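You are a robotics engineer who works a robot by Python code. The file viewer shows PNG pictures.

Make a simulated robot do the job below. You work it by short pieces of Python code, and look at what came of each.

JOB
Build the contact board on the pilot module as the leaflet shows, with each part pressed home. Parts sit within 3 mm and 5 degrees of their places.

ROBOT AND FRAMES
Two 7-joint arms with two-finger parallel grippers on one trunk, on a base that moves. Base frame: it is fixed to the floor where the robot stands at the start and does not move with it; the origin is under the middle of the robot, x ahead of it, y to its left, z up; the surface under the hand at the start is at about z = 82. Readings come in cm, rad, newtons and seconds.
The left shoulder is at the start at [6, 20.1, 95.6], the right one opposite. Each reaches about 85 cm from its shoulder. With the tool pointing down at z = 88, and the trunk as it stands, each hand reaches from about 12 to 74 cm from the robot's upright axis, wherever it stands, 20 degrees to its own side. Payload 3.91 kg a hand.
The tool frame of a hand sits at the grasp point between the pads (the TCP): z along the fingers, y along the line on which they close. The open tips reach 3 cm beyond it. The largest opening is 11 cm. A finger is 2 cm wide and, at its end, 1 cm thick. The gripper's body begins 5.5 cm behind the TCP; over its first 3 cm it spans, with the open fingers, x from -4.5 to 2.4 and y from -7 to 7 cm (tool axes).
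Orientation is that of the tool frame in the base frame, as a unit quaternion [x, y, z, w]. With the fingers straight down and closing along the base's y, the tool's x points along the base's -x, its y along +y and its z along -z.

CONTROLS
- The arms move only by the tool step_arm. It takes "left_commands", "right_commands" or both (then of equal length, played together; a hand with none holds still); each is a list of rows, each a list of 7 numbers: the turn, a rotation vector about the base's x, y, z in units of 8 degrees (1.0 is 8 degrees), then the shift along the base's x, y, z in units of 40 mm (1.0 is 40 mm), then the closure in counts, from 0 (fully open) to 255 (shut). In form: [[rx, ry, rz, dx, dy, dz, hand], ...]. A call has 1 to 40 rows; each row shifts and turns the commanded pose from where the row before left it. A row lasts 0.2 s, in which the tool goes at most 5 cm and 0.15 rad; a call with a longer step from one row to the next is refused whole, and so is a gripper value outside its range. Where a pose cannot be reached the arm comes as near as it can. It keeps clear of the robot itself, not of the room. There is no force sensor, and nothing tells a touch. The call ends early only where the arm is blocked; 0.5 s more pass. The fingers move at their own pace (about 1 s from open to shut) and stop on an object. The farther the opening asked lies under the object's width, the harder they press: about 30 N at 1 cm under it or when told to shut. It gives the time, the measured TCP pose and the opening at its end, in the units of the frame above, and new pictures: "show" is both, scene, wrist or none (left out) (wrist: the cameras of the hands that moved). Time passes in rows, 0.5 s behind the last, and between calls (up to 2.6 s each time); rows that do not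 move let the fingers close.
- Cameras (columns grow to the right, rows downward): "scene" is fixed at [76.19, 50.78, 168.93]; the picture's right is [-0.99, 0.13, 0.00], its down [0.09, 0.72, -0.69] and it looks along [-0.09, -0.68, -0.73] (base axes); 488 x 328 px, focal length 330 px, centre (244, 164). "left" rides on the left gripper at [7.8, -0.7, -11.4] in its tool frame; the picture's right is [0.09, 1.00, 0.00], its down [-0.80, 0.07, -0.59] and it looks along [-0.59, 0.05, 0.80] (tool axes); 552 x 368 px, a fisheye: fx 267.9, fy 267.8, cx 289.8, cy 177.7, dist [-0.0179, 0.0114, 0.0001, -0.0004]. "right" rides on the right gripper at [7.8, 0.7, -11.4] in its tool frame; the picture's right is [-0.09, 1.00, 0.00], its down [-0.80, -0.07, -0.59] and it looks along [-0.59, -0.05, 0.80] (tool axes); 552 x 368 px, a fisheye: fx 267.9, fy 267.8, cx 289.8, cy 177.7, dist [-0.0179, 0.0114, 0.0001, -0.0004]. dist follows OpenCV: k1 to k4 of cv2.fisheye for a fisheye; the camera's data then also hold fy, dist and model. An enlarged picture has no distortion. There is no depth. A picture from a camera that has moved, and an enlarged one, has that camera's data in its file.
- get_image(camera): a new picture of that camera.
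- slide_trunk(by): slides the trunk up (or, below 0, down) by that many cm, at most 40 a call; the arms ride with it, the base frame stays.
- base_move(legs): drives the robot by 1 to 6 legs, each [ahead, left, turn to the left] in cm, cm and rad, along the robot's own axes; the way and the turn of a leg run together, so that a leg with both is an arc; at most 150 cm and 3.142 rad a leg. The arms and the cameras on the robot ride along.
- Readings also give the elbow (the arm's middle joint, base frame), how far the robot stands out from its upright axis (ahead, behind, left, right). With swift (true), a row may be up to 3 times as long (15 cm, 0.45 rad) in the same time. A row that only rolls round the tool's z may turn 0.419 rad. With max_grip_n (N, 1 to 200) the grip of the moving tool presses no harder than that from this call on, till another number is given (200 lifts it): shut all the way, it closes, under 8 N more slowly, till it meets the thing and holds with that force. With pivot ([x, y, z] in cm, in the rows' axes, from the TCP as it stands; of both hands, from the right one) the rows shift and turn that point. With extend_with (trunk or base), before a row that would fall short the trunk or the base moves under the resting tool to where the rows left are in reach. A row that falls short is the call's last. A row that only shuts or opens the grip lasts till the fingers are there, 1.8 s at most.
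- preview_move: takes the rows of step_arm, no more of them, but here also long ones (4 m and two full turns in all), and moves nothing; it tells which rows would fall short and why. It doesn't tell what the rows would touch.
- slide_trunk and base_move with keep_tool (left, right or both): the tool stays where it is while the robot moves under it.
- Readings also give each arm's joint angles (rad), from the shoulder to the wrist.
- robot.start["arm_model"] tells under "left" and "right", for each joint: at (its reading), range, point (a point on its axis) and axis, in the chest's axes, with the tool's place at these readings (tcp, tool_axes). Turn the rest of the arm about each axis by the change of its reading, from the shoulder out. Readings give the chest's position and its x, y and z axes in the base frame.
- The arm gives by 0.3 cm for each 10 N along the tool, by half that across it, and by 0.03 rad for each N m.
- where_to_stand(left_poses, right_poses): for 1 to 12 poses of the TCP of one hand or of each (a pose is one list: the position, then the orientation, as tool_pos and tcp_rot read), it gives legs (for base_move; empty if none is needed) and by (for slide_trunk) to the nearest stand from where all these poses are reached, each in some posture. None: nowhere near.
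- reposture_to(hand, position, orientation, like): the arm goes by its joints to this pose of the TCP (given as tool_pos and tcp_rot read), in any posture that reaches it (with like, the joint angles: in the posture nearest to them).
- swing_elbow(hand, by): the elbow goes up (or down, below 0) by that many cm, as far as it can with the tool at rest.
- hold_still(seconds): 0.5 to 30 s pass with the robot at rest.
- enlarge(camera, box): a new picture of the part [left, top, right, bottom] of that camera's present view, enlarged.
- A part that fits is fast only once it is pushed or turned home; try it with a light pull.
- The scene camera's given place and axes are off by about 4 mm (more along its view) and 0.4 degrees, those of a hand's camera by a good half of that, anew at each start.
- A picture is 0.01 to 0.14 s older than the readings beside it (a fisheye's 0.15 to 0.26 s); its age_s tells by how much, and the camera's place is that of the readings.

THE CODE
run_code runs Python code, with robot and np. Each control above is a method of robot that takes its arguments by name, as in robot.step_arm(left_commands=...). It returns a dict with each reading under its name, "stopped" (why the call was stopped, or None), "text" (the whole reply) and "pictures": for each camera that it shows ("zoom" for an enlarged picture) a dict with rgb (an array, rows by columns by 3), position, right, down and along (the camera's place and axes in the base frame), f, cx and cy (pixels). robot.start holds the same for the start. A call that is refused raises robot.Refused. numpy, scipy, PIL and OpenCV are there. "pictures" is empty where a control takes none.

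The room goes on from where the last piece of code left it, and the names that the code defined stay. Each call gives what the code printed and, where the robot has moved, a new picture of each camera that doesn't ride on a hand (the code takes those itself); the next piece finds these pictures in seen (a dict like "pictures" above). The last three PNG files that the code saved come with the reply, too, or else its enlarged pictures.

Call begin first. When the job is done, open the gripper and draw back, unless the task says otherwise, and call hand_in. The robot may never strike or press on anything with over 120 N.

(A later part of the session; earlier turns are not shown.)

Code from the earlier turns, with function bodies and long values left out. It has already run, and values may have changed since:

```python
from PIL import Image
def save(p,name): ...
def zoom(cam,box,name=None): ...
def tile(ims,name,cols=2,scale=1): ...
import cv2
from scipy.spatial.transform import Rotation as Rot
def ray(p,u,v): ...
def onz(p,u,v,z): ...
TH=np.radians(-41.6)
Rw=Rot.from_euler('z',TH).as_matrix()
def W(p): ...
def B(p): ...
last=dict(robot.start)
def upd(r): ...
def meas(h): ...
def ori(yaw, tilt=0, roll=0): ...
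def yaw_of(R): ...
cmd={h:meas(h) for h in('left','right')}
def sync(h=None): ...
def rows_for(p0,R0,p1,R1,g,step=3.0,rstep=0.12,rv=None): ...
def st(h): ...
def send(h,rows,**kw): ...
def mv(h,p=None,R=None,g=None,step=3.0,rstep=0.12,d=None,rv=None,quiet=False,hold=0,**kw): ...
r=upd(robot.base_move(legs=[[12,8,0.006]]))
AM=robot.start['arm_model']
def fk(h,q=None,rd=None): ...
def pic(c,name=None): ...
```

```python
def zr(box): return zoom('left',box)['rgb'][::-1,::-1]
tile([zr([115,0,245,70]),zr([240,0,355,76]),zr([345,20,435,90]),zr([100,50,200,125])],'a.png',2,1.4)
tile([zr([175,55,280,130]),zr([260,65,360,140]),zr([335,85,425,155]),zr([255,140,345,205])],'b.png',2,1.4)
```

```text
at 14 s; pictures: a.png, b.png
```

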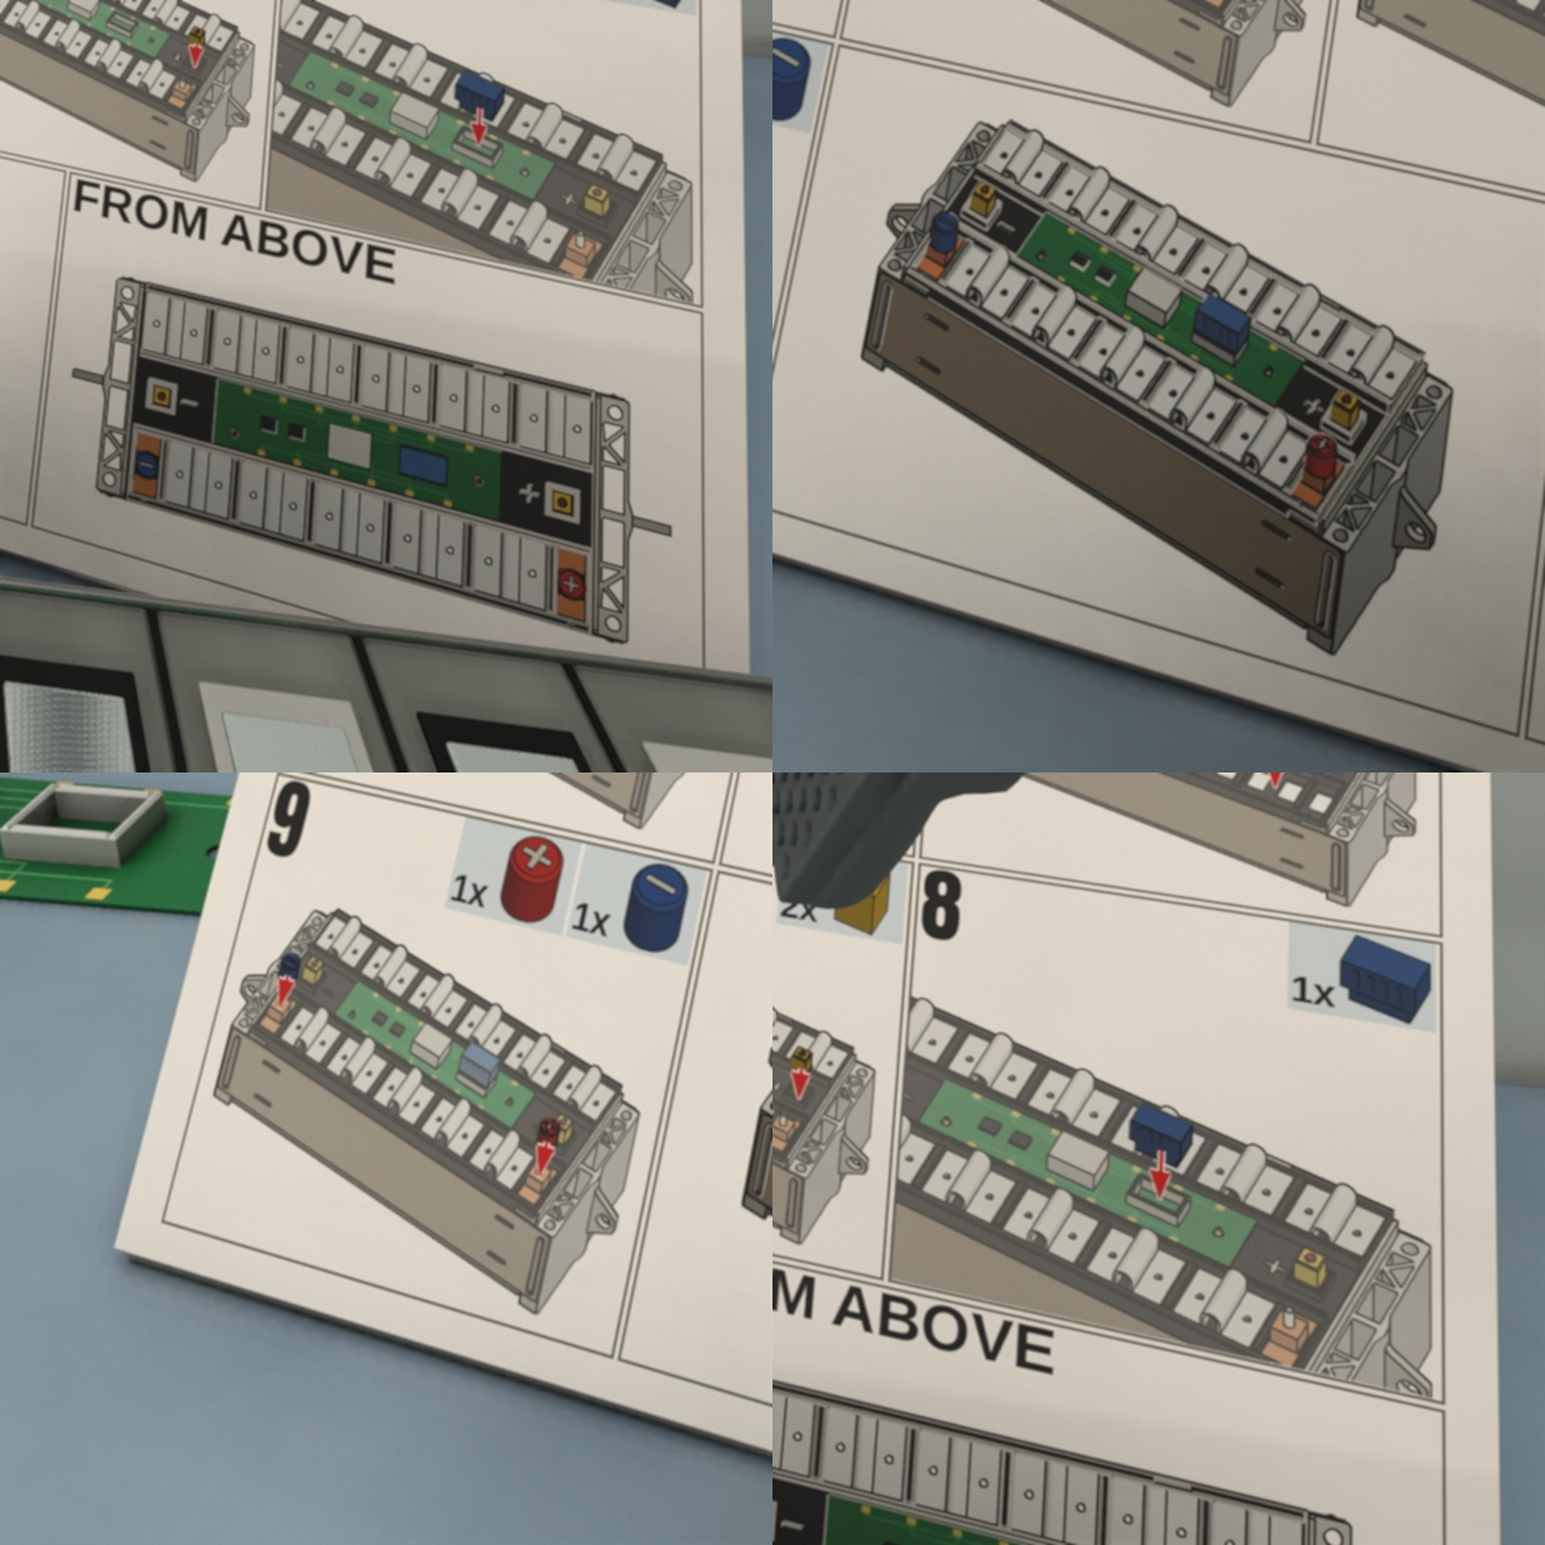

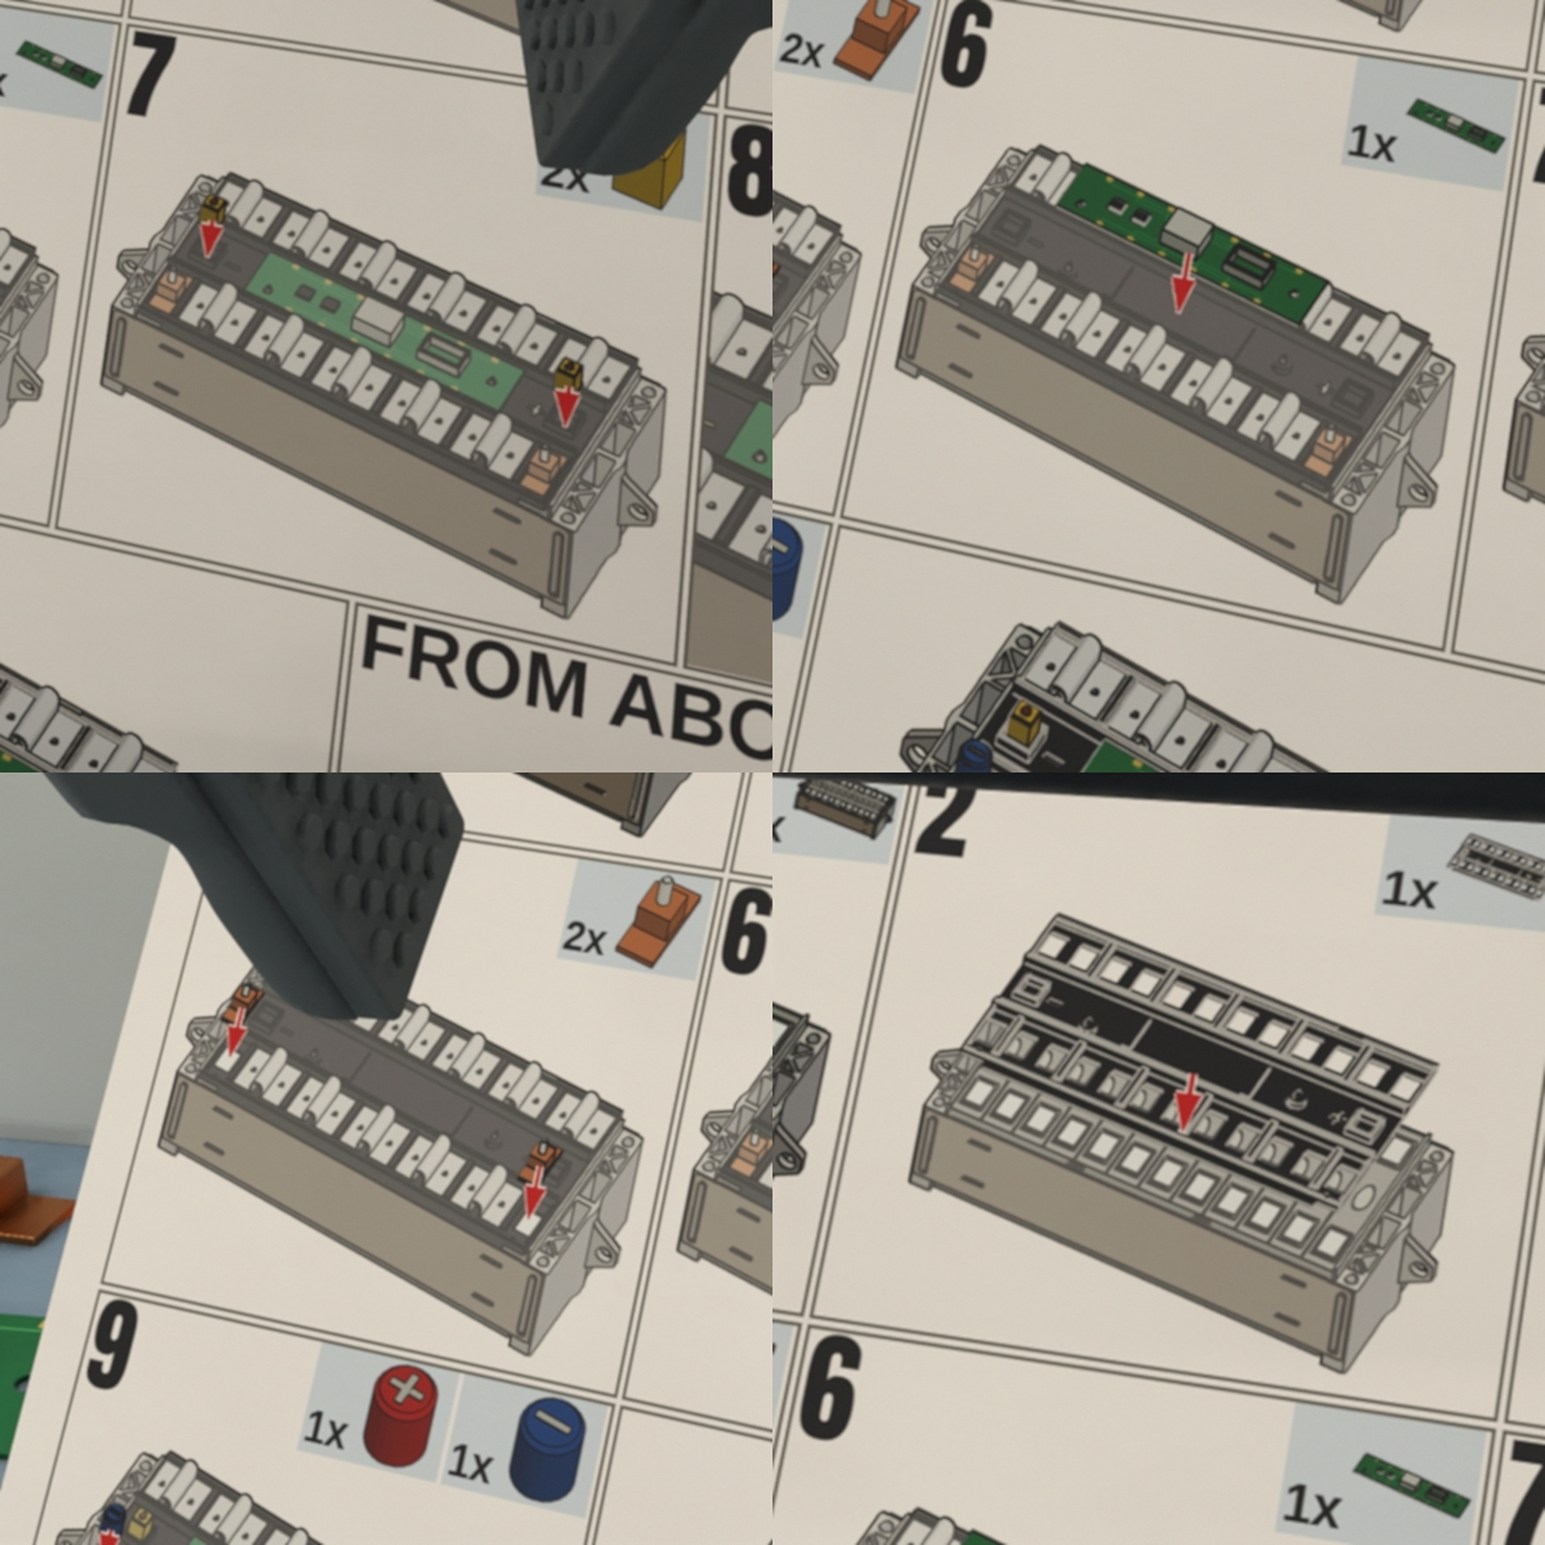

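```python
from PIL import ImageDraw, ImageFont
from scipy.optimize import least_squares
try: FONT=ImageFont.truetype('DejaVuSans.ttf',13)
except Exception: FONT=ImageFont.load_default()
def T_of(p,R):
    T=np.eye(4); T[:3,:3]=R.as_matrix() if hasattr(R,'as_matrix') else R; T[:3,3]=p; return T
def orth(M):
    u,s,v=np.linalg.svd(M); return u@v
def camT(p): return T_of(W(p['position']),orth(Rw.T@np.array([p['right'],p['down'],p['along']]).T))
print(robot.start['text'][:300])
# nominal hand-eye from readings
def he_sample(h):
    p=pic(h); return np.linalg.inv(T_of(*meas(h)))@camT(p)
HEs={h:[] for h in('left','right')}
for h in HEs: HEs[h].append(he_sample(h)); print(HEs[h][-1])
mv('left',[58,8,108],ori(0,15)); HEs['left'].append(he_sample('left')); print(HEs['left'][-1])
p=pic('left','a.png')
```

```text
time_s: 0.0
left_tool_pos: [49.95, 21.61, 102.76]
left_tcp_rot: [0.0, 1.0, 0.0, 0.0]
left_opening: 11.01
left_joint angles: [-0.199, 0.41, -0.023, 1.3, -0.337, 1.497, 0.213]
left_elbow: [19.13, 28.37, 125.63]
right_tool_pos: [39.82, -19.95, 103.35]
right_tcp_rot: [0.0, 1.0, 0.0, -0.001]
right_openin
[[  0.09   -0.801  -0.592   7.778]
 [  0.996   0.071   0.055  -0.695]
 [ -0.002  -0.594   0.804 -11.424]
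 [  0.      0.      0.      1.   ]]
[[ -0.09   -0.801  -0.592   7.764]
 [  0.996  -0.074  -0.052   0.59 ]
 [ -0.002  -0.594   0.804 -11.336]
 [  0.      0.      0.      1.   ]]
left pos [ 58.2    8.06 107.98] yaw -0.08 zax [-0.254 -0.001 -0.967] open 11.01 err [ 0.2   0.06 -0.02] rerr [-0.07 -0.28 -0.08] q [-0.541, 0.742, 0.098, 0.878, -0.199, 1.936, 0.641]
[[  0.088  -0.802  -0.591   7.717]
 [  0.996   0.069   0.054  -0.644]
 [ -0.003  -0.593   0.805 -11.33 ]
 [  0.      0.      0.      1.   ]]
at 17 s; pictures: scene, a.png
```

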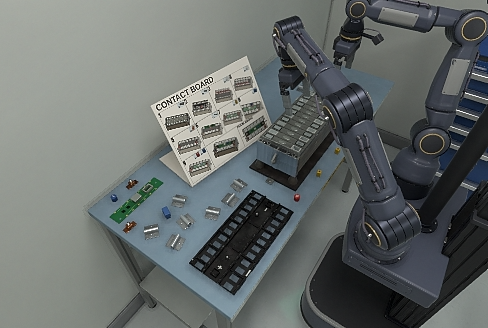

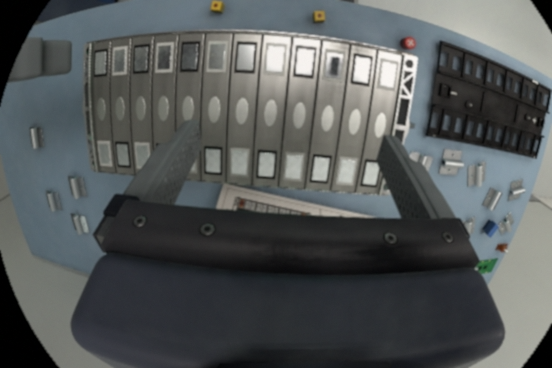

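```python
for k in range(8):
    mv('left',d=[0,1.0*(1 if k%2==0 else -1),0],quiet=True)
    T=camT(pic('left')); T2=camT(pic('left'))
    pf,Rf=fk('left')
    print(cmd['left'][0].round(2),meas('left')[0].round(2),pf.round(2),T[:3,3].round(2),(T2-T)[:3,3].round(2),T[:3,2].round(4),(np.linalg.inv(T_of(pf,Rf))@T)[:3,3].round(2))
```

```text
[ 58.   9. 108.] [ 58.17   9.04 108.07] [ 57.93   9.09 108.12] [ 53.71   8.43 121.05] [0. 0. 0.] [ 0.366  0.051 -0.929] [  7.38  -0.67 -11.43]
[ 58.   8. 108.] [ 58.18   7.9  107.94] [ 57.98   7.84 108.13] [ 53.56   7.2  120.99] [0. 0. 0.] [ 0.366  0.053 -0.929] [  7.52  -0.65 -11.32]
[ 58.   9. 108.] [ 58.08   8.9  107.99] [ 57.97   8.87 108.11] [ 53.51   8.29 121.  ] [0. 0. 0.] [ 0.366  0.051 -0.929] [  7.59  -0.59 -11.33]
[ 58.   8. 108.] [ 58.2    7.84 107.97] [ 57.99   7.84 108.08] [ 53.63   7.23 120.98] [0. 0. 0.] [ 0.367  0.052 -0.929] [  7.5   -0.61 -11.37]
[ 58.   9. 108.] [ 58.14   9.07 108.05] [ 58.02   8.95 108.02] [ 53.66   8.31 120.95] [0. 0. 0.] [ 0.366  0.053 -0.929] [  7.52  -0.64 -11.39]
[ 58.   8. 108.] [ 58.15   7.96 107.91] [ 57.9    7.93 108.1 ] [ 53.58   7.27 120.86] [0. 0. 0.] [ 0.368  0.052 -0.928] [  7.41  -0.66 -11.25]
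[ 58.   9. 108.] [ 58.13   8.99 107.87] [ 57.95   8.9  107.97] [ 53.56   8.25 120.99] [0. 0. 0.] [ 0.366  0.053 -0.929] [  7.58  -0.66 -11.46]
[ 58.   8. 108.] [ 58.15   8.05 107.96] [ 57.93   7.84 108.01] [ 53.54   7.27 120.96] [0. 0. 0.] [ 0.367  0.053 -0.929] [  7.54  -0.59 -11.41]
at 22 s; pictures: scene
```

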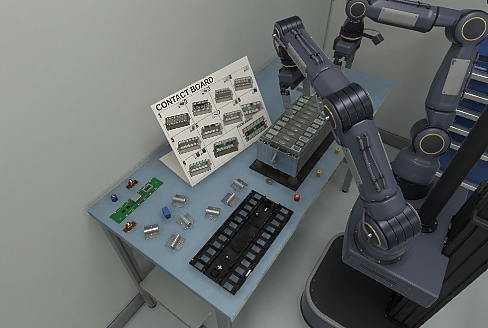

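```python
def he_nom(h):
    s=1 if h=='left' else -1
    M=orth(np.array([[0.0885*s,-0.8012,-0.5918],[0.9961,0.0712*s,0.0525*s],[-0.0,-0.5942,0.8043]]))
    return T_of([7.77,-0.68*s,-11.38],M)
HE0={h:he_nom(h) for h in('left','right')}
HE={h:HE0[h].copy() for h in HE0}
SC=np.eye(4)  # scene correction
class Img:
    def __init__(s,p,Rrel,view):
        s.rgb=np.asarray(p['rgb']); s.f=p['f']; s.fy=p.get('fy',p['f']); s.cx=p['cx']; s.cy=p['cy']
        s.dist=np.array(p['dist'],float) if p.get('model')=='fisheye' else None; s.Rrel=Rrel; s.view=view
    def T(s):
        T=s.view.Tc().copy(); T[:3,:3]=T[:3,:3]@s.Rrel; return T
    def proj(s,P):
        T=s.T(); X=(np.asarray(P,float)-T[:3,3])@T[:3,:3]
        if s.dist is None:
            z=np.maximum(X[...,2],1e-6); x=X[...,0]/z; y=X[...,1]/z
        else:
            r=np.hypot(X[...,0],X[...,1])+1e-12; t=np.arctan2(r,X[...,2]); k=s.dist
            td=t*(1+k[0]*t**2+k[1]*t**4+k[2]*t**6+k[3]*t**8); x=X[...,0]/r*td; y=X[...,1]/r*td
        return np.stack([s.f*x+s.cx+PIXOFF,s.fy*y+s.cy+PIXOFF],-1)
    def dirc(s,u,v):
        x=(u-s.cx-PIXOFF)/s.f; y=(v-s.cy-PIXOFF)/s.fy
        if s.dist is None: d=np.array([x,y,1.])
        else:
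            td=np.hypot(x,y)+1e-12; t=td; k=s.dist
            for i in range(10): t=td/(1+k[0]*t**2+k[1]*t**4+k[2]*t**6+k[3]*t**8)
            d=np.array([x/td*np.sin(t),y/td*np.sin(t),np.cos(t)])
        return s.Rrel@d/np.linalg.norm(d)
    def ray(s,u,v):
        T=s.view.Tc(); return T[:3,3],T[:3,:3]@s.dirc(u,v)
    def onz(s,u,v,z):
        o,d=s.ray(u,v); return o+d*(z-o[2])/d[2]
PIXOFF=-0.5
class View:
    def __init__(s,h):
        s.h=h; p=pic(h); s.Tr=camT(p); s.full=Img(p,np.eye(3),s); s.zs=[]
        if h!='scene':
            A=s.Tr@np.linalg.inv(HE0[h]); pm,Rm=meas(h); Ra=Rot.from_matrix(A[:3,:3])
            Rt=Rot.from_rotvec((Rm*Ra.inv()).as_rotvec()*0.35)*Ra
            pc=s.Tr[:3,3]-Rt.apply(HE0[h][:3,3])
            s.Tt=T_of((pc+pm)/2,Rt); s.cmd=(cmd[h][0].copy(),cmd[h][1]); s.Tm=T_of(pm,Rm); s.q=list(last[h+'_joint angles'])
    def Tc(s): return SC@s.Tr if s.h=='scene' else s.Tt@HE[s.h]
    def zbox(s,box):
        H,Wd=s.full.rgb.shape[:2]
        b=np.array(box,float); w=b[2]-b[0]; hh=b[3]-b[1]
        b[0]=min(max(b[0],0),Wd-w); b[1]=min(max(b[1],0),H-hh); b[2]=b[0]+w; b[3]=b[1]+hh
        z=zoom(s.h,np.round(b)); im=Img(z,s.Tr[:3,:3].T@camT(z)[:3,:3],s); s.zs.append(im); return im
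    def zat(s,P,half=40):
        u,v=s.full.proj(P); return s.zbox([u-half,v-half,u+half,v+half])
    def cover(s,c,size,z,n=(1,1),yaw=0):
        # zoom tiles covering a rectangle (size along a,l)
        Rz=Rot.from_euler('z',yaw,degrees=True).as_matrix()
        for i in range(n[0]):
            for j in range(n[1]):
                P=np.array([[((i+di)/n[0]-.5)*size[0],((j+dj)/n[1]-.5)*size[1],0] for di in(0,.5,1) for dj in(0,.5,1)])@Rz.T+[c[0],c[1],z]
                uv=s.full.proj(P); H,Wd=s.full.rgb.shape[:2]
                lo=np.clip(uv.min(0)-3,0,[Wd,H]); hi=np.clip(uv.max(0)+3,0,[Wd,H])
                if (hi-lo).min()<8: continue
                s.zbox([lo[0],lo[1],hi[0],hi[1]])
    def sample(s,P):
        out=None
        for im in [s.full]+sorted(s.zs,key=lambda i:i.f):
            uv=im.proj(P).astype(np.float32); H,Wd=im.rgb.shape[:2]
            o=cv2.remap(im.rgb,uv[...,0],uv[...,1],cv2.INTER_CUBIC)
            if out is None: out=o
            else:
                m=(uv[...,0]>1)&(uv[...,0]<Wd-2)&(uv[...,1]>1)&(uv[...,1]<H-2); out[m]=o[m]
        return out
    def ortho(s,c,size,z,res=40,T=None):
        # picture: up = +a, left = +l ; res px per cm
        H=int(round(size[0]*res)); Wd=int(round(size[1]*res))
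        a=c[0]+size[0]/2-(np.arange(H)+.5)/res; l=c[1]+size[1]/2-(np.arange(Wd)+.5)/res
        P=np.stack([a[:,None]+0*l[None],0*a[:,None]+l[None],np.full((H,Wd),z)],-1)
        if T is not None: P=P@T[:3,:3].T+T[:3,3]
        return s.sample(P)
def grid(img,c,size,res,step=1,gamma=1,lines=False,polys=()):
    img=(255*(img/255.)**gamma).astype(np.uint8)
    im=Image.fromarray(img); d=ImageDraw.Draw(im,'RGBA')
    X=lambda l:(c[1]+size[1]/2-l)*res-.5; Y=lambda a:(c[0]+size[0]/2-a)*res-.5
    As=np.arange(np.ceil((c[0]-size[0]/2)/step),np.floor((c[0]+size[0]/2)/step)+1)*step
    Ls=np.arange(np.ceil((c[1]-size[1]/2)/step),np.floor((c[1]+size[1]/2)/step)+1)*step
    for a in As:
        d.text((2,Y(a)-7),'%g'%round(a,2),fill=(255,255,0,255),font=FONT)
        for l in Ls:
            d.line([X(l)-3,Y(a),X(l)+3,Y(a)],fill=(255,255,0,170)); d.line([X(l),Y(a)-3,X(l),Y(a)+3],fill=(255,255,0,170))
    for l in Ls: d.text((X(l)-8,2),'%g'%round(l,2),fill=(255,255,0,255),font=FONT)
    for pl in polys: d.line([(X(p[1]),Y(p[0])) for p in pl],fill=(255,0,255,200))
    return np.array(im)
def show(v,c,size,z,res=40,name='a.png',step=1,gamma=1,T=None,polys=()):
    g=grid(v.ortho(c,size,z,res,T),c,size,res,step,gamma,polys=polys)
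    if name: Image.fromarray(g).save(name)
    return g
vm=View('left'); vm.cover((59,3),(18,40),95,(2,4))
mv('left',[56,45,108],ori(0,10)); mv('left',[56,45,100])
vf=View('left'); vf.cover((52,45),(20,38),82.5,(2,4))
show(vm,(59,3),(20,42),95,32,'a.png',2); show(vf,(53,45),(20,40),82.5,36,'b.png',2,0.6)
```

```text
left pos [ 56.04  45.03 108.24] yaw -0.39 zax [-0.17  -0.002 -0.986] open 11.01 err [0.04 0.03 0.24] rerr [-0.18 -0.24 -0.38] q [0.052, 0.318, -0.098, 1.105, -0.346, 1.831, -0.19]
left pos [ 55.94  44.96 100.09] yaw -0.24 zax [-0.169 -0.002 -0.986] open 11.01 err [-0.06 -0.04  0.09] rerr [-0.17 -0.24 -0.24] q [0.099, 0.325, -0.113, 1.339, -0.335, 1.581, -0.168]
at 27 s; pictures: scene, a.png, b.png
```

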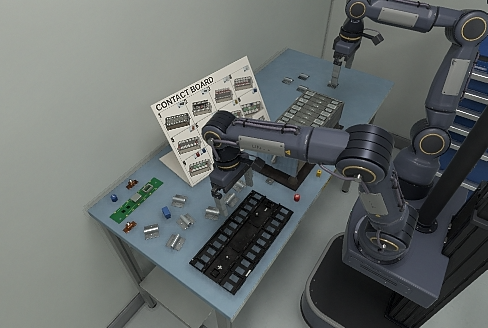

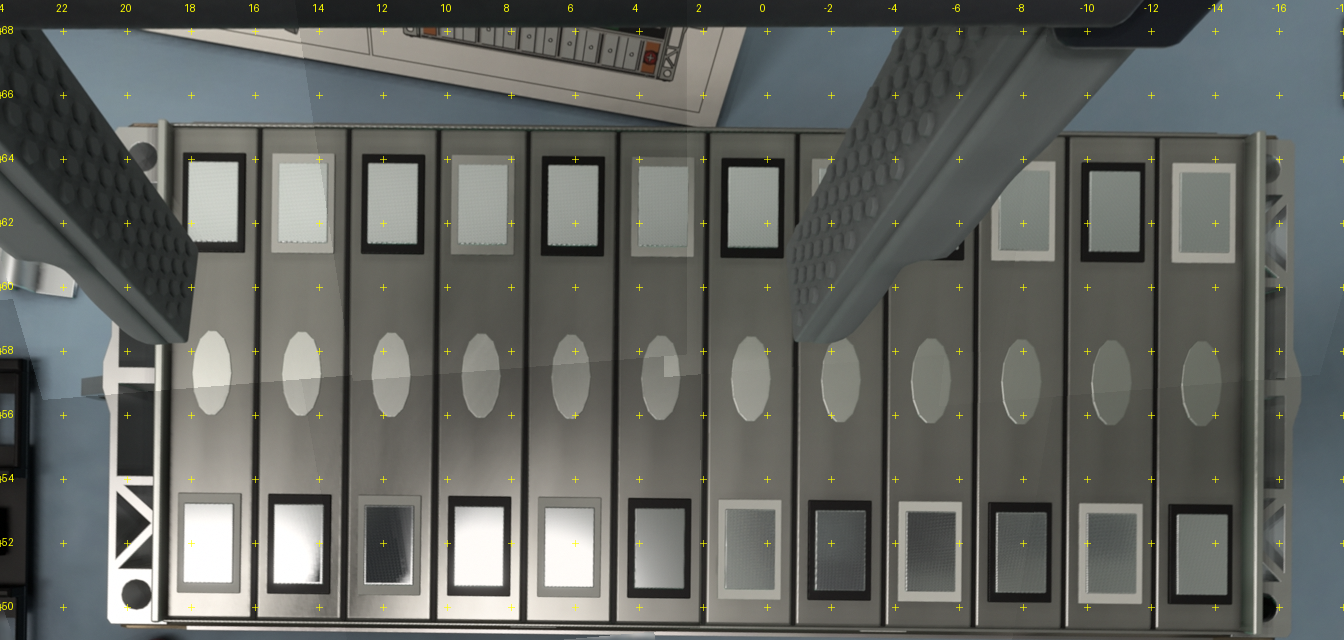

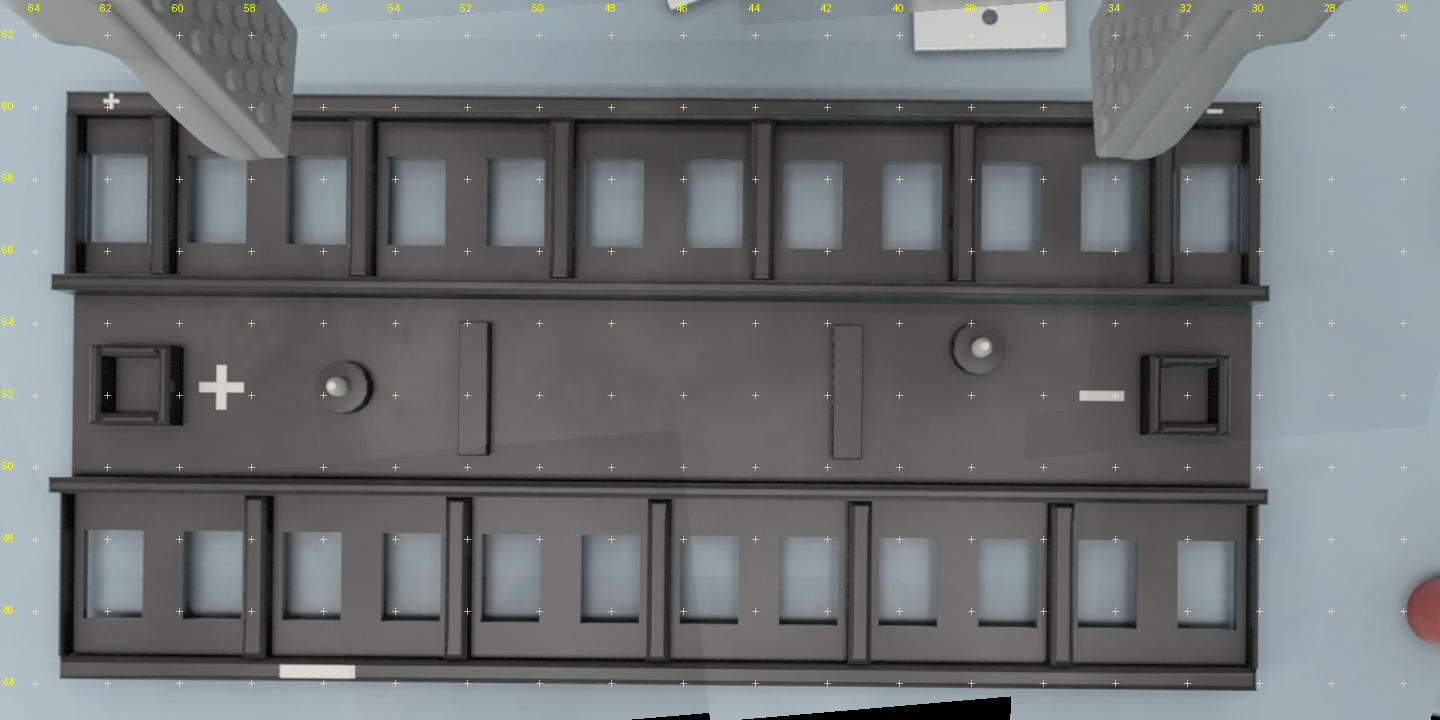

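```python
def blob(v,P,mask_fn,size=2.4,res=60,half=None,amin=0,amax=1e9):
    uv=v.full.proj(P)
    if not(12<uv[0]<540 and 12<uv[1]<215): return None
    dist=np.linalg.norm(v.Tc()[:3,3]-P)
    im=v.zat(P,half or max(30,268*size/dist*0.75))
    o=v.ortho(P,(size,size),P[2],res); m=mask_fn(o.astype(float)).astype(np.uint8)
    n,lab,stt,cen=cv2.connectedComponentsWithStats(m)
    best=None
    for i in range(1,n):
        x,y,w,hh,A=stt[i]; A=A/res**2
        if x==0 or y==0 or x+w>=m.shape[1] or y+hh>=m.shape[0] or not(amin<A<amax): continue
        dd=np.linalg.norm(cen[i]-size*res/2)
        if best is None or dd<best[0]: best=(dd,cen[i],A)
    if best is None: return None
    Q=np.array([P[0]+size/2-(best[1][1]+.5)/res,P[1]+size/2-(best[1][0]+.5)/res,P[2]])
    T=v.Tc(); d=T[:3,:3].T@(Q-T[:3,3])
    return dict(Q=Q,d=d/np.linalg.norm(d),A=best[2],Tt=v.Tt,img=o)
def white(o):
    g=o.mean(2); return g>(np.median(g)+np.percentile(g,98))/2
marks={'+':np.array([52.2,58.8,82.5]),'-':np.array([52.0,34.4,82.5])}
obs=[]
def calview(h,p,R,marks,obs):
    mv(h,p,R,quiet=True,hold=1); v=View(h); s=''
    for k,P in marks.items():
        b=blob(v,P,white,amin=0.45 if k=='+' else 0.25,amax=0.9 if k=='+' else .5)
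        if b: b['k']=k; obs.append(b); s+=' %s %s A%.2f'%(k,b['Q'].round(2),b['A'])
    print(np.round(p,1),'%.0f'%yaw_of(R),(v.Tt[:3,3]-p).round(2),np.degrees((Rot.from_matrix(v.Tt[:3,:3])*R.inv()).as_rotvec()).round(2),s)
for yaw,tl,z in ((0,0,88),(0,-20,89),(45,0,88),(90,0,88),(90,15,93),(135,0,89),(160,0,88),(100,-15,89),(20,10,96),(-45,0,88),(-90,0,88),(-90,15,93),(-135,0,89),(-155,0,88),(-80,-15,89),(0,12,90)):
    R=ori(yaw,tl); zt=R.apply([0,0,1]); xt=R.apply([1,0,0])
    p=marks['+']-zt*(z-82.5)-xt*1.0
    calview('left',p,R,marks,obs)
for yaw,tl,z,l in ((0,0,95,46),(0,10,90,46.5),(0,0,88,38)):
    calview('left',np.array([54,l,z]),ori(yaw,tl),marks,obs)
```

```text
[53.2 58.8 88. ] -0 [ 0.03 -0.05 -0.11] [-0.24  0.   -0.28]  + [52.54 58.48 82.5 ] A0.62
[50.9 58.8 89. ] -0 [ 0.09 -0.01  0.14] [-0.21 -0.16 -0.17] 
[52.9 59.5 88. ] 45 [ 0.1  -0.06  0.03] [ 0.32 -0.27  0.19]  + [52.58 58.48 82.5 ] A0.62
[52.2 59.8 88. ] 90 [ 0.01 -0.06  0.03] [ 0.39  0.11 -0.03]  + [52.39 58.45 82.5 ] A0.63
[52.2 62.5 92.4] 90 [0.02 0.05 0.06] [0.02 0.04 0.02] 
[51.5 59.5 89. ] 135 [-0.07 -0.06  0.05] [ 0.1   0.02 -0.02] 
[51.3 59.1 88. ] 160 [ 0.01 -0.06  0.  ] [-0.    0.27  0.16]  + [52.41 58.24 82.5 ] A0.62
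[52.3 58.1 89. ] 100 [ 0.01 -0.18  0.17] [ 0.24 -0.01 -0.2 ]  + [52.34 58.59 82.5 ] A0.61
[55.3 59.9 95.6] 20 [-0.02 -0.07  0.08] [ 0.05 -0.02 -0.2 ]  + [52.22 58.49 82.5 ] A0.60
[52.9 58.1 88. ] -45 [0.13 0.02 0.22] [-0.31 -0.1  -0.38]  + [52.66 58.49 82.5 ] A0.62
[52.2 57.8 88. ] -90 [ 0.08 -0.12  0.23] [-0.36  0.19 -0.4 ]  + [52.61 58.27 82.5 ] A0.63
[52.2 55.1 92.4] -90 [ 0.21 -0.06  0.36] [-0.08 -0.08 -0.33]  + [52.65 58.6  82.5 ] A0.61
[51.5 58.1 89. ] -135 [ 0.12 -0.1   0.15] [-0.46  0.36 -0.17]  + [52.57 58.24 82.5 ] A0.62
[51.3 58.4 88. ] -155 [ 0.19 -0.09  0.22] [-0.01  0.45 -0.35] 
[52.1 59.5 89. ] -80 [0.08 0.06 0.25] [-0.38  0.04  0.11]  + [52.57 58.3  82.5 ] A0.62
[54.7 58.8 89.6] -0 [ 0.15 -0.09  0.32] [-0.11 -0.32 -0.2 ]  + [52.45 58.39 82.5 ] A0.62
[54 46 95] -0 [ 0.13 -0.22  0.32] [-0.14 -0.06 -0.12]  + [52.42 58.91 82.5 ] A0.62 - [52.14 34.33 82.5 ] A0.35
[54.  46.5 90. ] -0 [ 0.02 -0.17  0.28] [-0.22 -0.27  0.06]  + [52.27 58.98 82.5 ] A0.63 - [52.03 34.3  82.5 ] A0.36
[54 38 88] -0 [ 0.06 -0.2   0.39] [-0.22  0.   -0.03]  + [52.47 59.3  82.5 ] A0.65 - [52.22 34.54 82.5 ] A0.35
at 61 s; pictures: scene, 162_zoom.png, 165_zoom.png, 166_zoom.png
```

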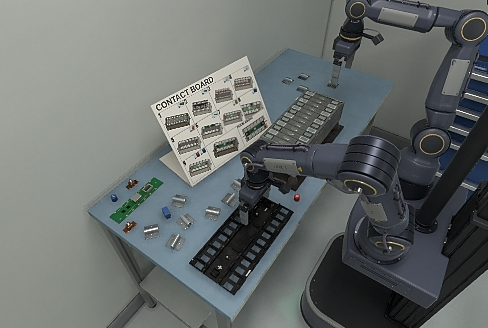

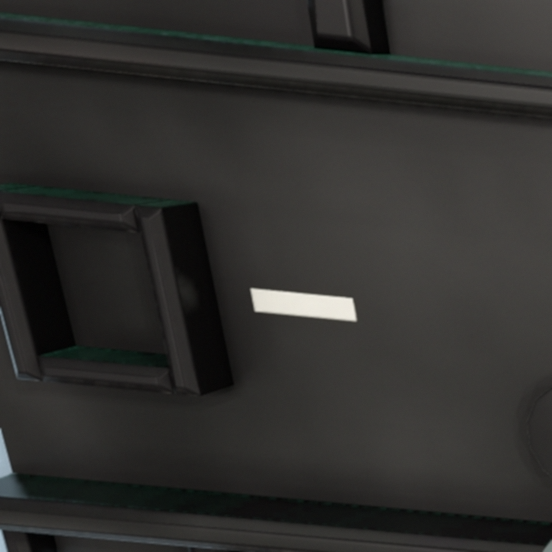

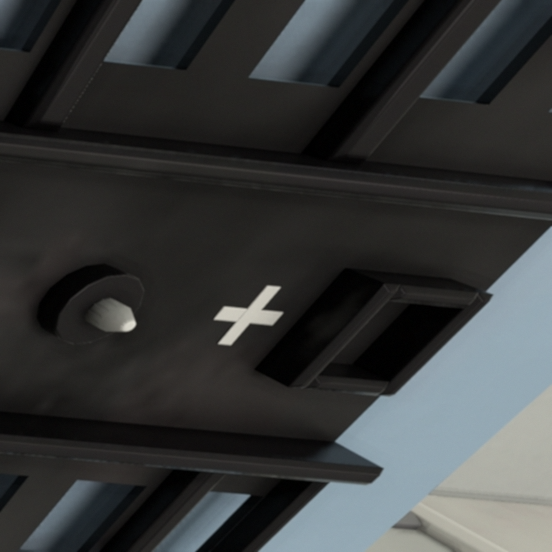

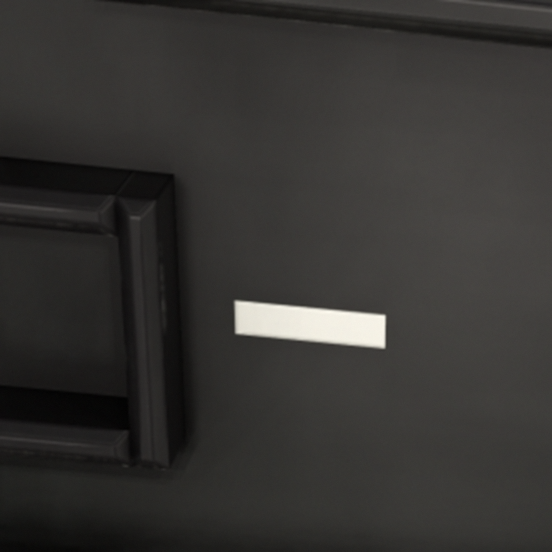

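```python
def calib(h,obs,marks):
    ks=list(marks)
    def unpack(x): return HE0[h]@T_of(x[:3],Rot.from_rotvec(x[3:6])),{k:x[6+3*i:9+3*i] for i,k in enumerate(ks)}
    def res(x):
        H,M=unpack(x); r=[]
        for o in obs:
            T=o['Tt']@H; d=T[:3,:3]@o['d']; e=M[o['k']]-T[:3,3]; r+=list((e-d*(d@e))/0.05)
        return np.r_[r,x[:3]/0.25,x[3:6]/0.005]
    s=least_squares(res,np.r_[np.zeros(6),np.concatenate([marks[k] for k in ks])])
    sd=np.sqrt(np.diag(np.linalg.inv(s.jac.T@s.jac)))
    print('x',s.x[:3],np.degrees(s.x[3:6]),s.x[6:]); print('sd',sd[:3],np.degrees(sd[3:6]),sd[6:])
    print((res(s.x)[:-6].reshape(-1,3)*0.05).round(2).T)
    return unpack(s.x)
Hl,M=calib('left',obs,marks); print(Hl)
save(pic('left'),'a.png')
```

```text
x [-0.017  0.11   0.062] [-0.236 -0.305  0.056] [52.496 58.388 83.157 52.118 34.586 83.321]
sd [0.065 0.091 0.099] [0.195 0.189 0.11 ] [0.015 0.016 0.093 0.071 0.071 0.214]
[[ 0.01 -0.11  0.    0.01  0.02  0.07 -0.04  0.01 -0.02 -0.    0.08 -0.08 -0.03 -0.02  0.1   0.05 -0.02 -0.03]
 [ 0.01  0.02 -0.02  0.04 -0.   -0.05 -0.07  0.05 -0.01  0.03 -0.07  0.11 -0.02  0.03 -0.04 -0.03  0.02  0.01]
 [ 0.   -0.02 -0.01 -0.   -0.01  0.    0.01 -0.02 -0.   -0.01  0.07 -0.01 -0.02 -0.02 -0.    0.03  0.02 -0.01]]
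[[  0.085  -0.799  -0.596   7.644]
 [  0.996   0.07    0.048  -0.686]
 [  0.004  -0.597   0.802 -11.396]
 [  0.      0.      0.      1.   ]]
at 61 s; pictures: a.png
```

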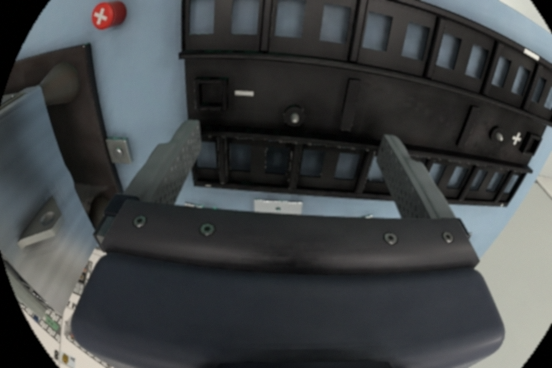

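```python
HE['left']=Hl
mv('left',[66,45,100],ori(0,0))
def overlay(im,polys,color=(255,0,255),scale=1,pts=()):
    I=Image.fromarray(im.rgb)
    if scale!=1: I=I.resize((int(I.width*scale),int(I.height*scale)),Image.LANCZOS)
    d=ImageDraw.Draw(I,'RGBA')
    for pl in polys:
        c=color
        if isinstance(pl,tuple): pl,c=pl
        uv=(im.proj(np.array(pl))+.5)*scale-.5; d.line([tuple(x) for x in uv],fill=tuple(c)+(200,))
    return np.array(I)
def tr(T,P): return np.asarray(P,float)@T[:3,:3].T+T[:3,3]
ims=[]
for g in (255,230,180,120):
    mv('left',g=g,quiet=True,hold=3); v=View('left'); o=last['left_opening']; print(g,o)
    im=v.zat(tr(v.Tt,[0,0,2]),70)
    ims.append(overlay(im,[tr(v.Tt,[[-1,s*o/2,0],[-1,s*o/2,3],[1,s*o/2,3],[1,s*o/2,0]]) for s in(1,-1)]))
tile(ims,'a.png',2,1.2)
```

```text
left pos [ 66.19  44.98 100.14] yaw -0.09 zax [ 0.002 -0.006 -1.   ] open 11.01 err [ 0.19 -0.02  0.14] rerr [-0.32 -0.12 -0.09] q [0.3, 0.538, 0.264, 1.033, -0.48, 1.557, -0.075]
255 0.0
230 1.08
180 3.18
120 5.79
at 69 s; pictures: scene, a.png
```

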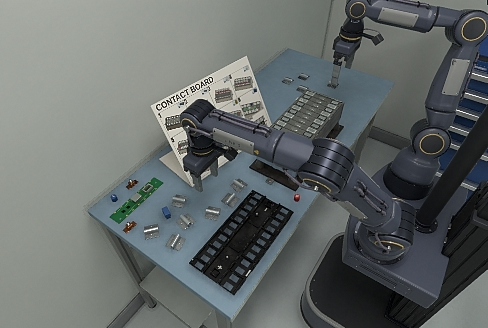

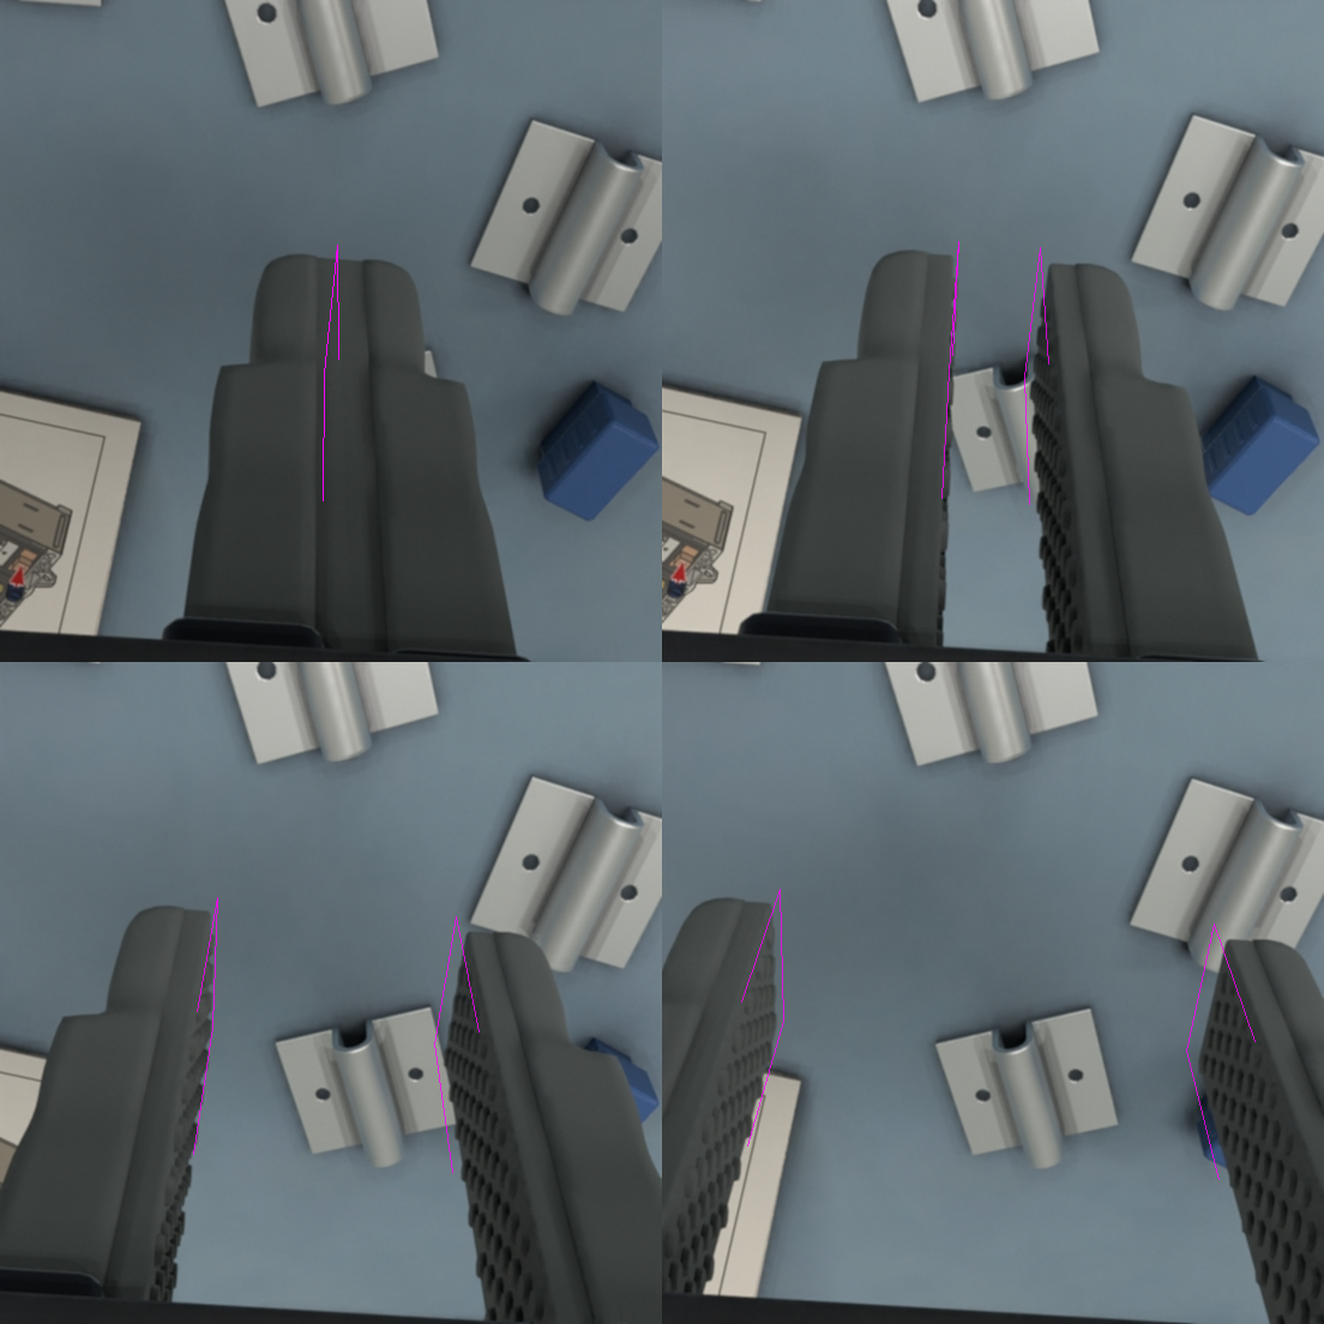

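```python
mv('left',[72,47,103],ori(0,0),g=0,hold=3)
vp=View('left'); vp.cover((72,45),(24,42),82.5,(2,4))
mv('left',[56,60,97],ori(0,0)); mv('left',[53,63,90],ori(90,0)); 
v1=View('left'); v1.cover((52,59),(18,9),83.5,(2,1))
mv('left',[52.5,68,88],ori(90,25))
v2=View('left'); 
show(vp,(72,45),(24,44),82.2,32,'a.png',2)
i1=v2.zat([47,62.5,83.3],45); i2=v2.zat([57,62.5,83.3],45)
tile([i1.rgb,i2.rgb],'b.png',2,1.3)
```

```text
left pos [ 72.    46.84 103.33] yaw -0.09 zax [-0.001 -0.003 -1.   ] open 10.99 err [-0.   -0.16  0.33] rerr [-0.15  0.07 -0.09] q [0.206, 0.824, 0.229, 0.422, -0.536, 1.847, -0.213]
left pos [56.24 59.88 97.2 ] yaw -0.09 zax [ 0.001 -0.002 -1.   ] open 10.99 err [ 0.24 -0.12  0.2 ] rerr [-0.11 -0.04 -0.09] q [0.7, 0.393, 0.251, 1.171, -0.405, 1.433, -0.449]
left pos [53.07 62.89 90.17] yaw 90.01 zax [ 0.006  0.004 -1.   ] open 10.99 err [ 0.07 -0.11  0.17] rerr [ 0.22 -0.35  0.01] q [0.63, 0.408, -0.061, 1.319, -0.264, 1.192, 0.958]
left pos [52.66 68.05 88.13] yaw 89.97 zax [ 0.001 -0.422 -0.907] open 10.99 err [0.16 0.05 0.13] rerr [ 0.04 -0.06 -0.03] q [0.904, 0.744, 0.051, 0.75, 0.023, 1.71, 0.709]
at 77 s; pictures: scene, a.png, b.png
```

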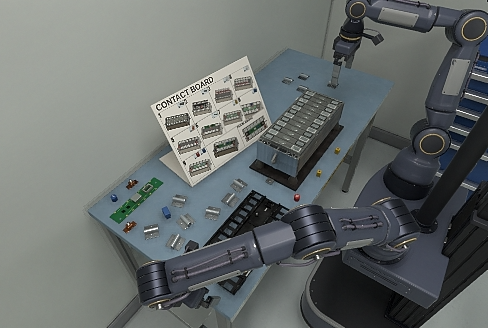

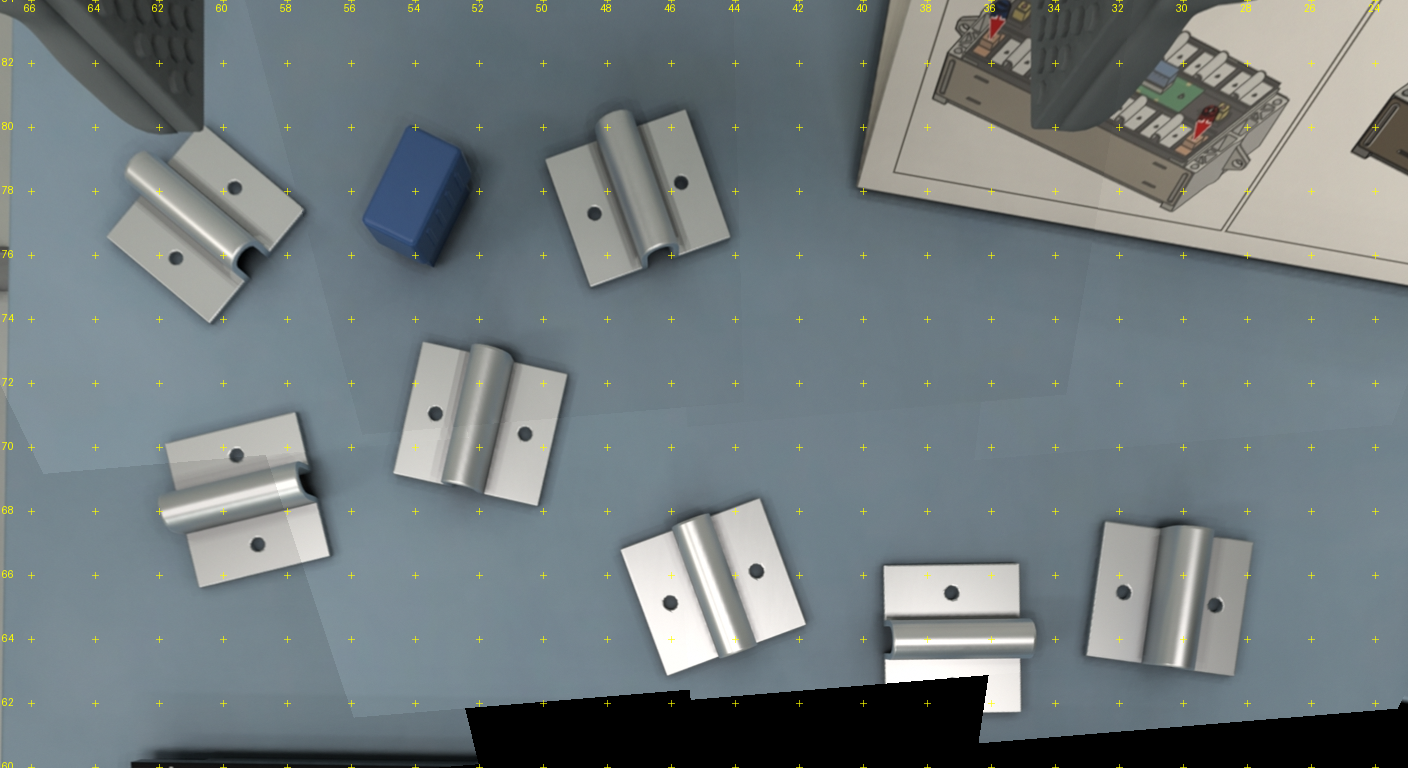

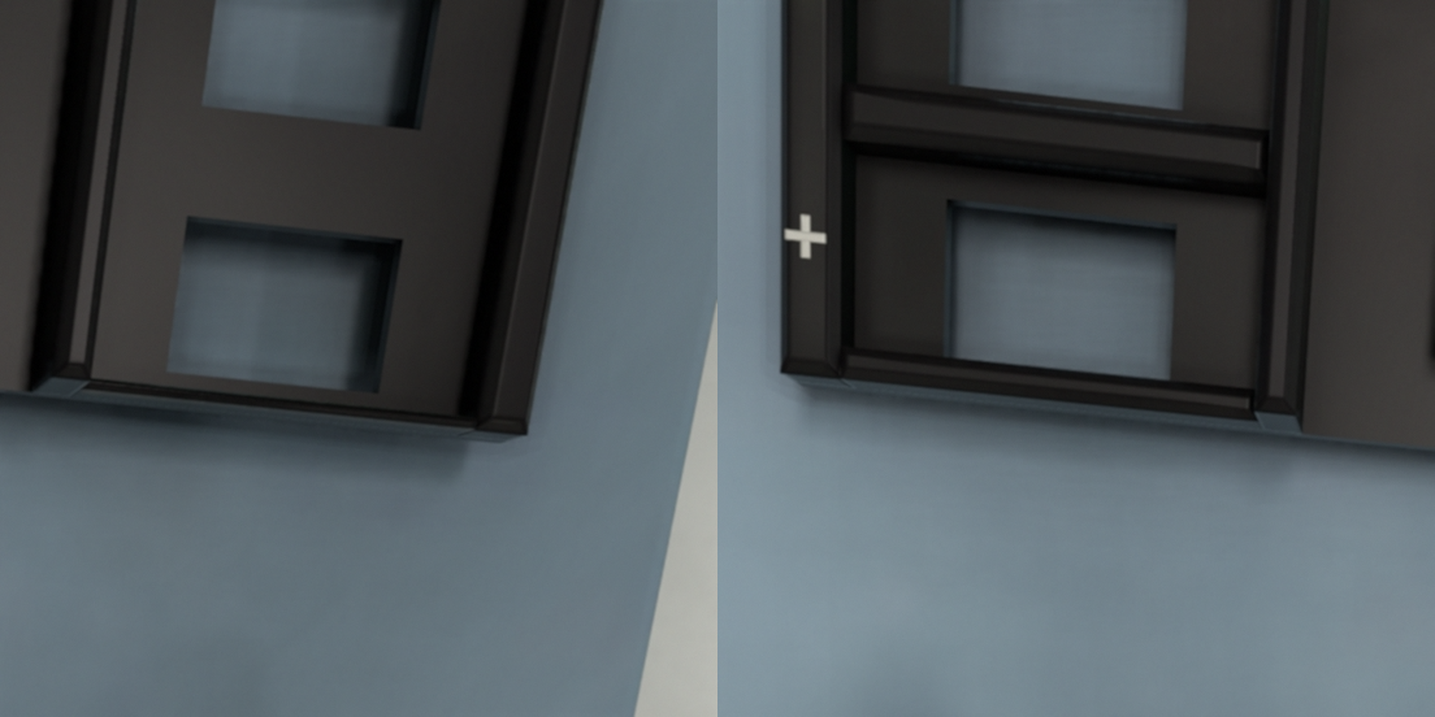

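```python
mv('left',[52.5,64,94],ori(0,0),quiet=True); mv('left',[52.5,66,94],ori(-90,0),quiet=True); mv('left',[52.5,65,89.5],ori(-90,-40))
v3=View('left')
def vortho(v,o,ex,ey,size,res,name=None,step=1,gamma=1,lab=(0,0)):
    # plane through o; picture right=ex, up=ey ; size=(h,w)
    ex=np.array(ex,float); ey=np.array(ey,float)
    T=T_of(np.array(o,float)-ey*lab[0]+ex*lab[1],np.array([ey,-ex,np.cross(ey,-ex)]).T)
    return show(v,lab,size,0,res,name,step,gamma,T)
for a in(46.5,52.5,58.5): v3.zat([a,62.5,83.3],45)
g=vortho(v3,[52.5,62.45,83.5],[-1,0,0],[0,0,1],(5,18),80,'a.png',1,0.6,(83.5,52.5))
show(v1,(52.3,59),(18,9),83.15,50,'b.png',1,0.6)
```

```text
left pos [52.82 65.02 89.8 ] yaw -90.05 zax [ 0.    -0.649 -0.761] open 10.99 err [0.32 0.02 0.3 ] rerr [-0.44 -0.07 -0.05] q [1.089, 0.85, 0.552, 0.653, -0.134, 1.941, -2.265]
at 86 s; pictures: scene, a.png, b.png
```

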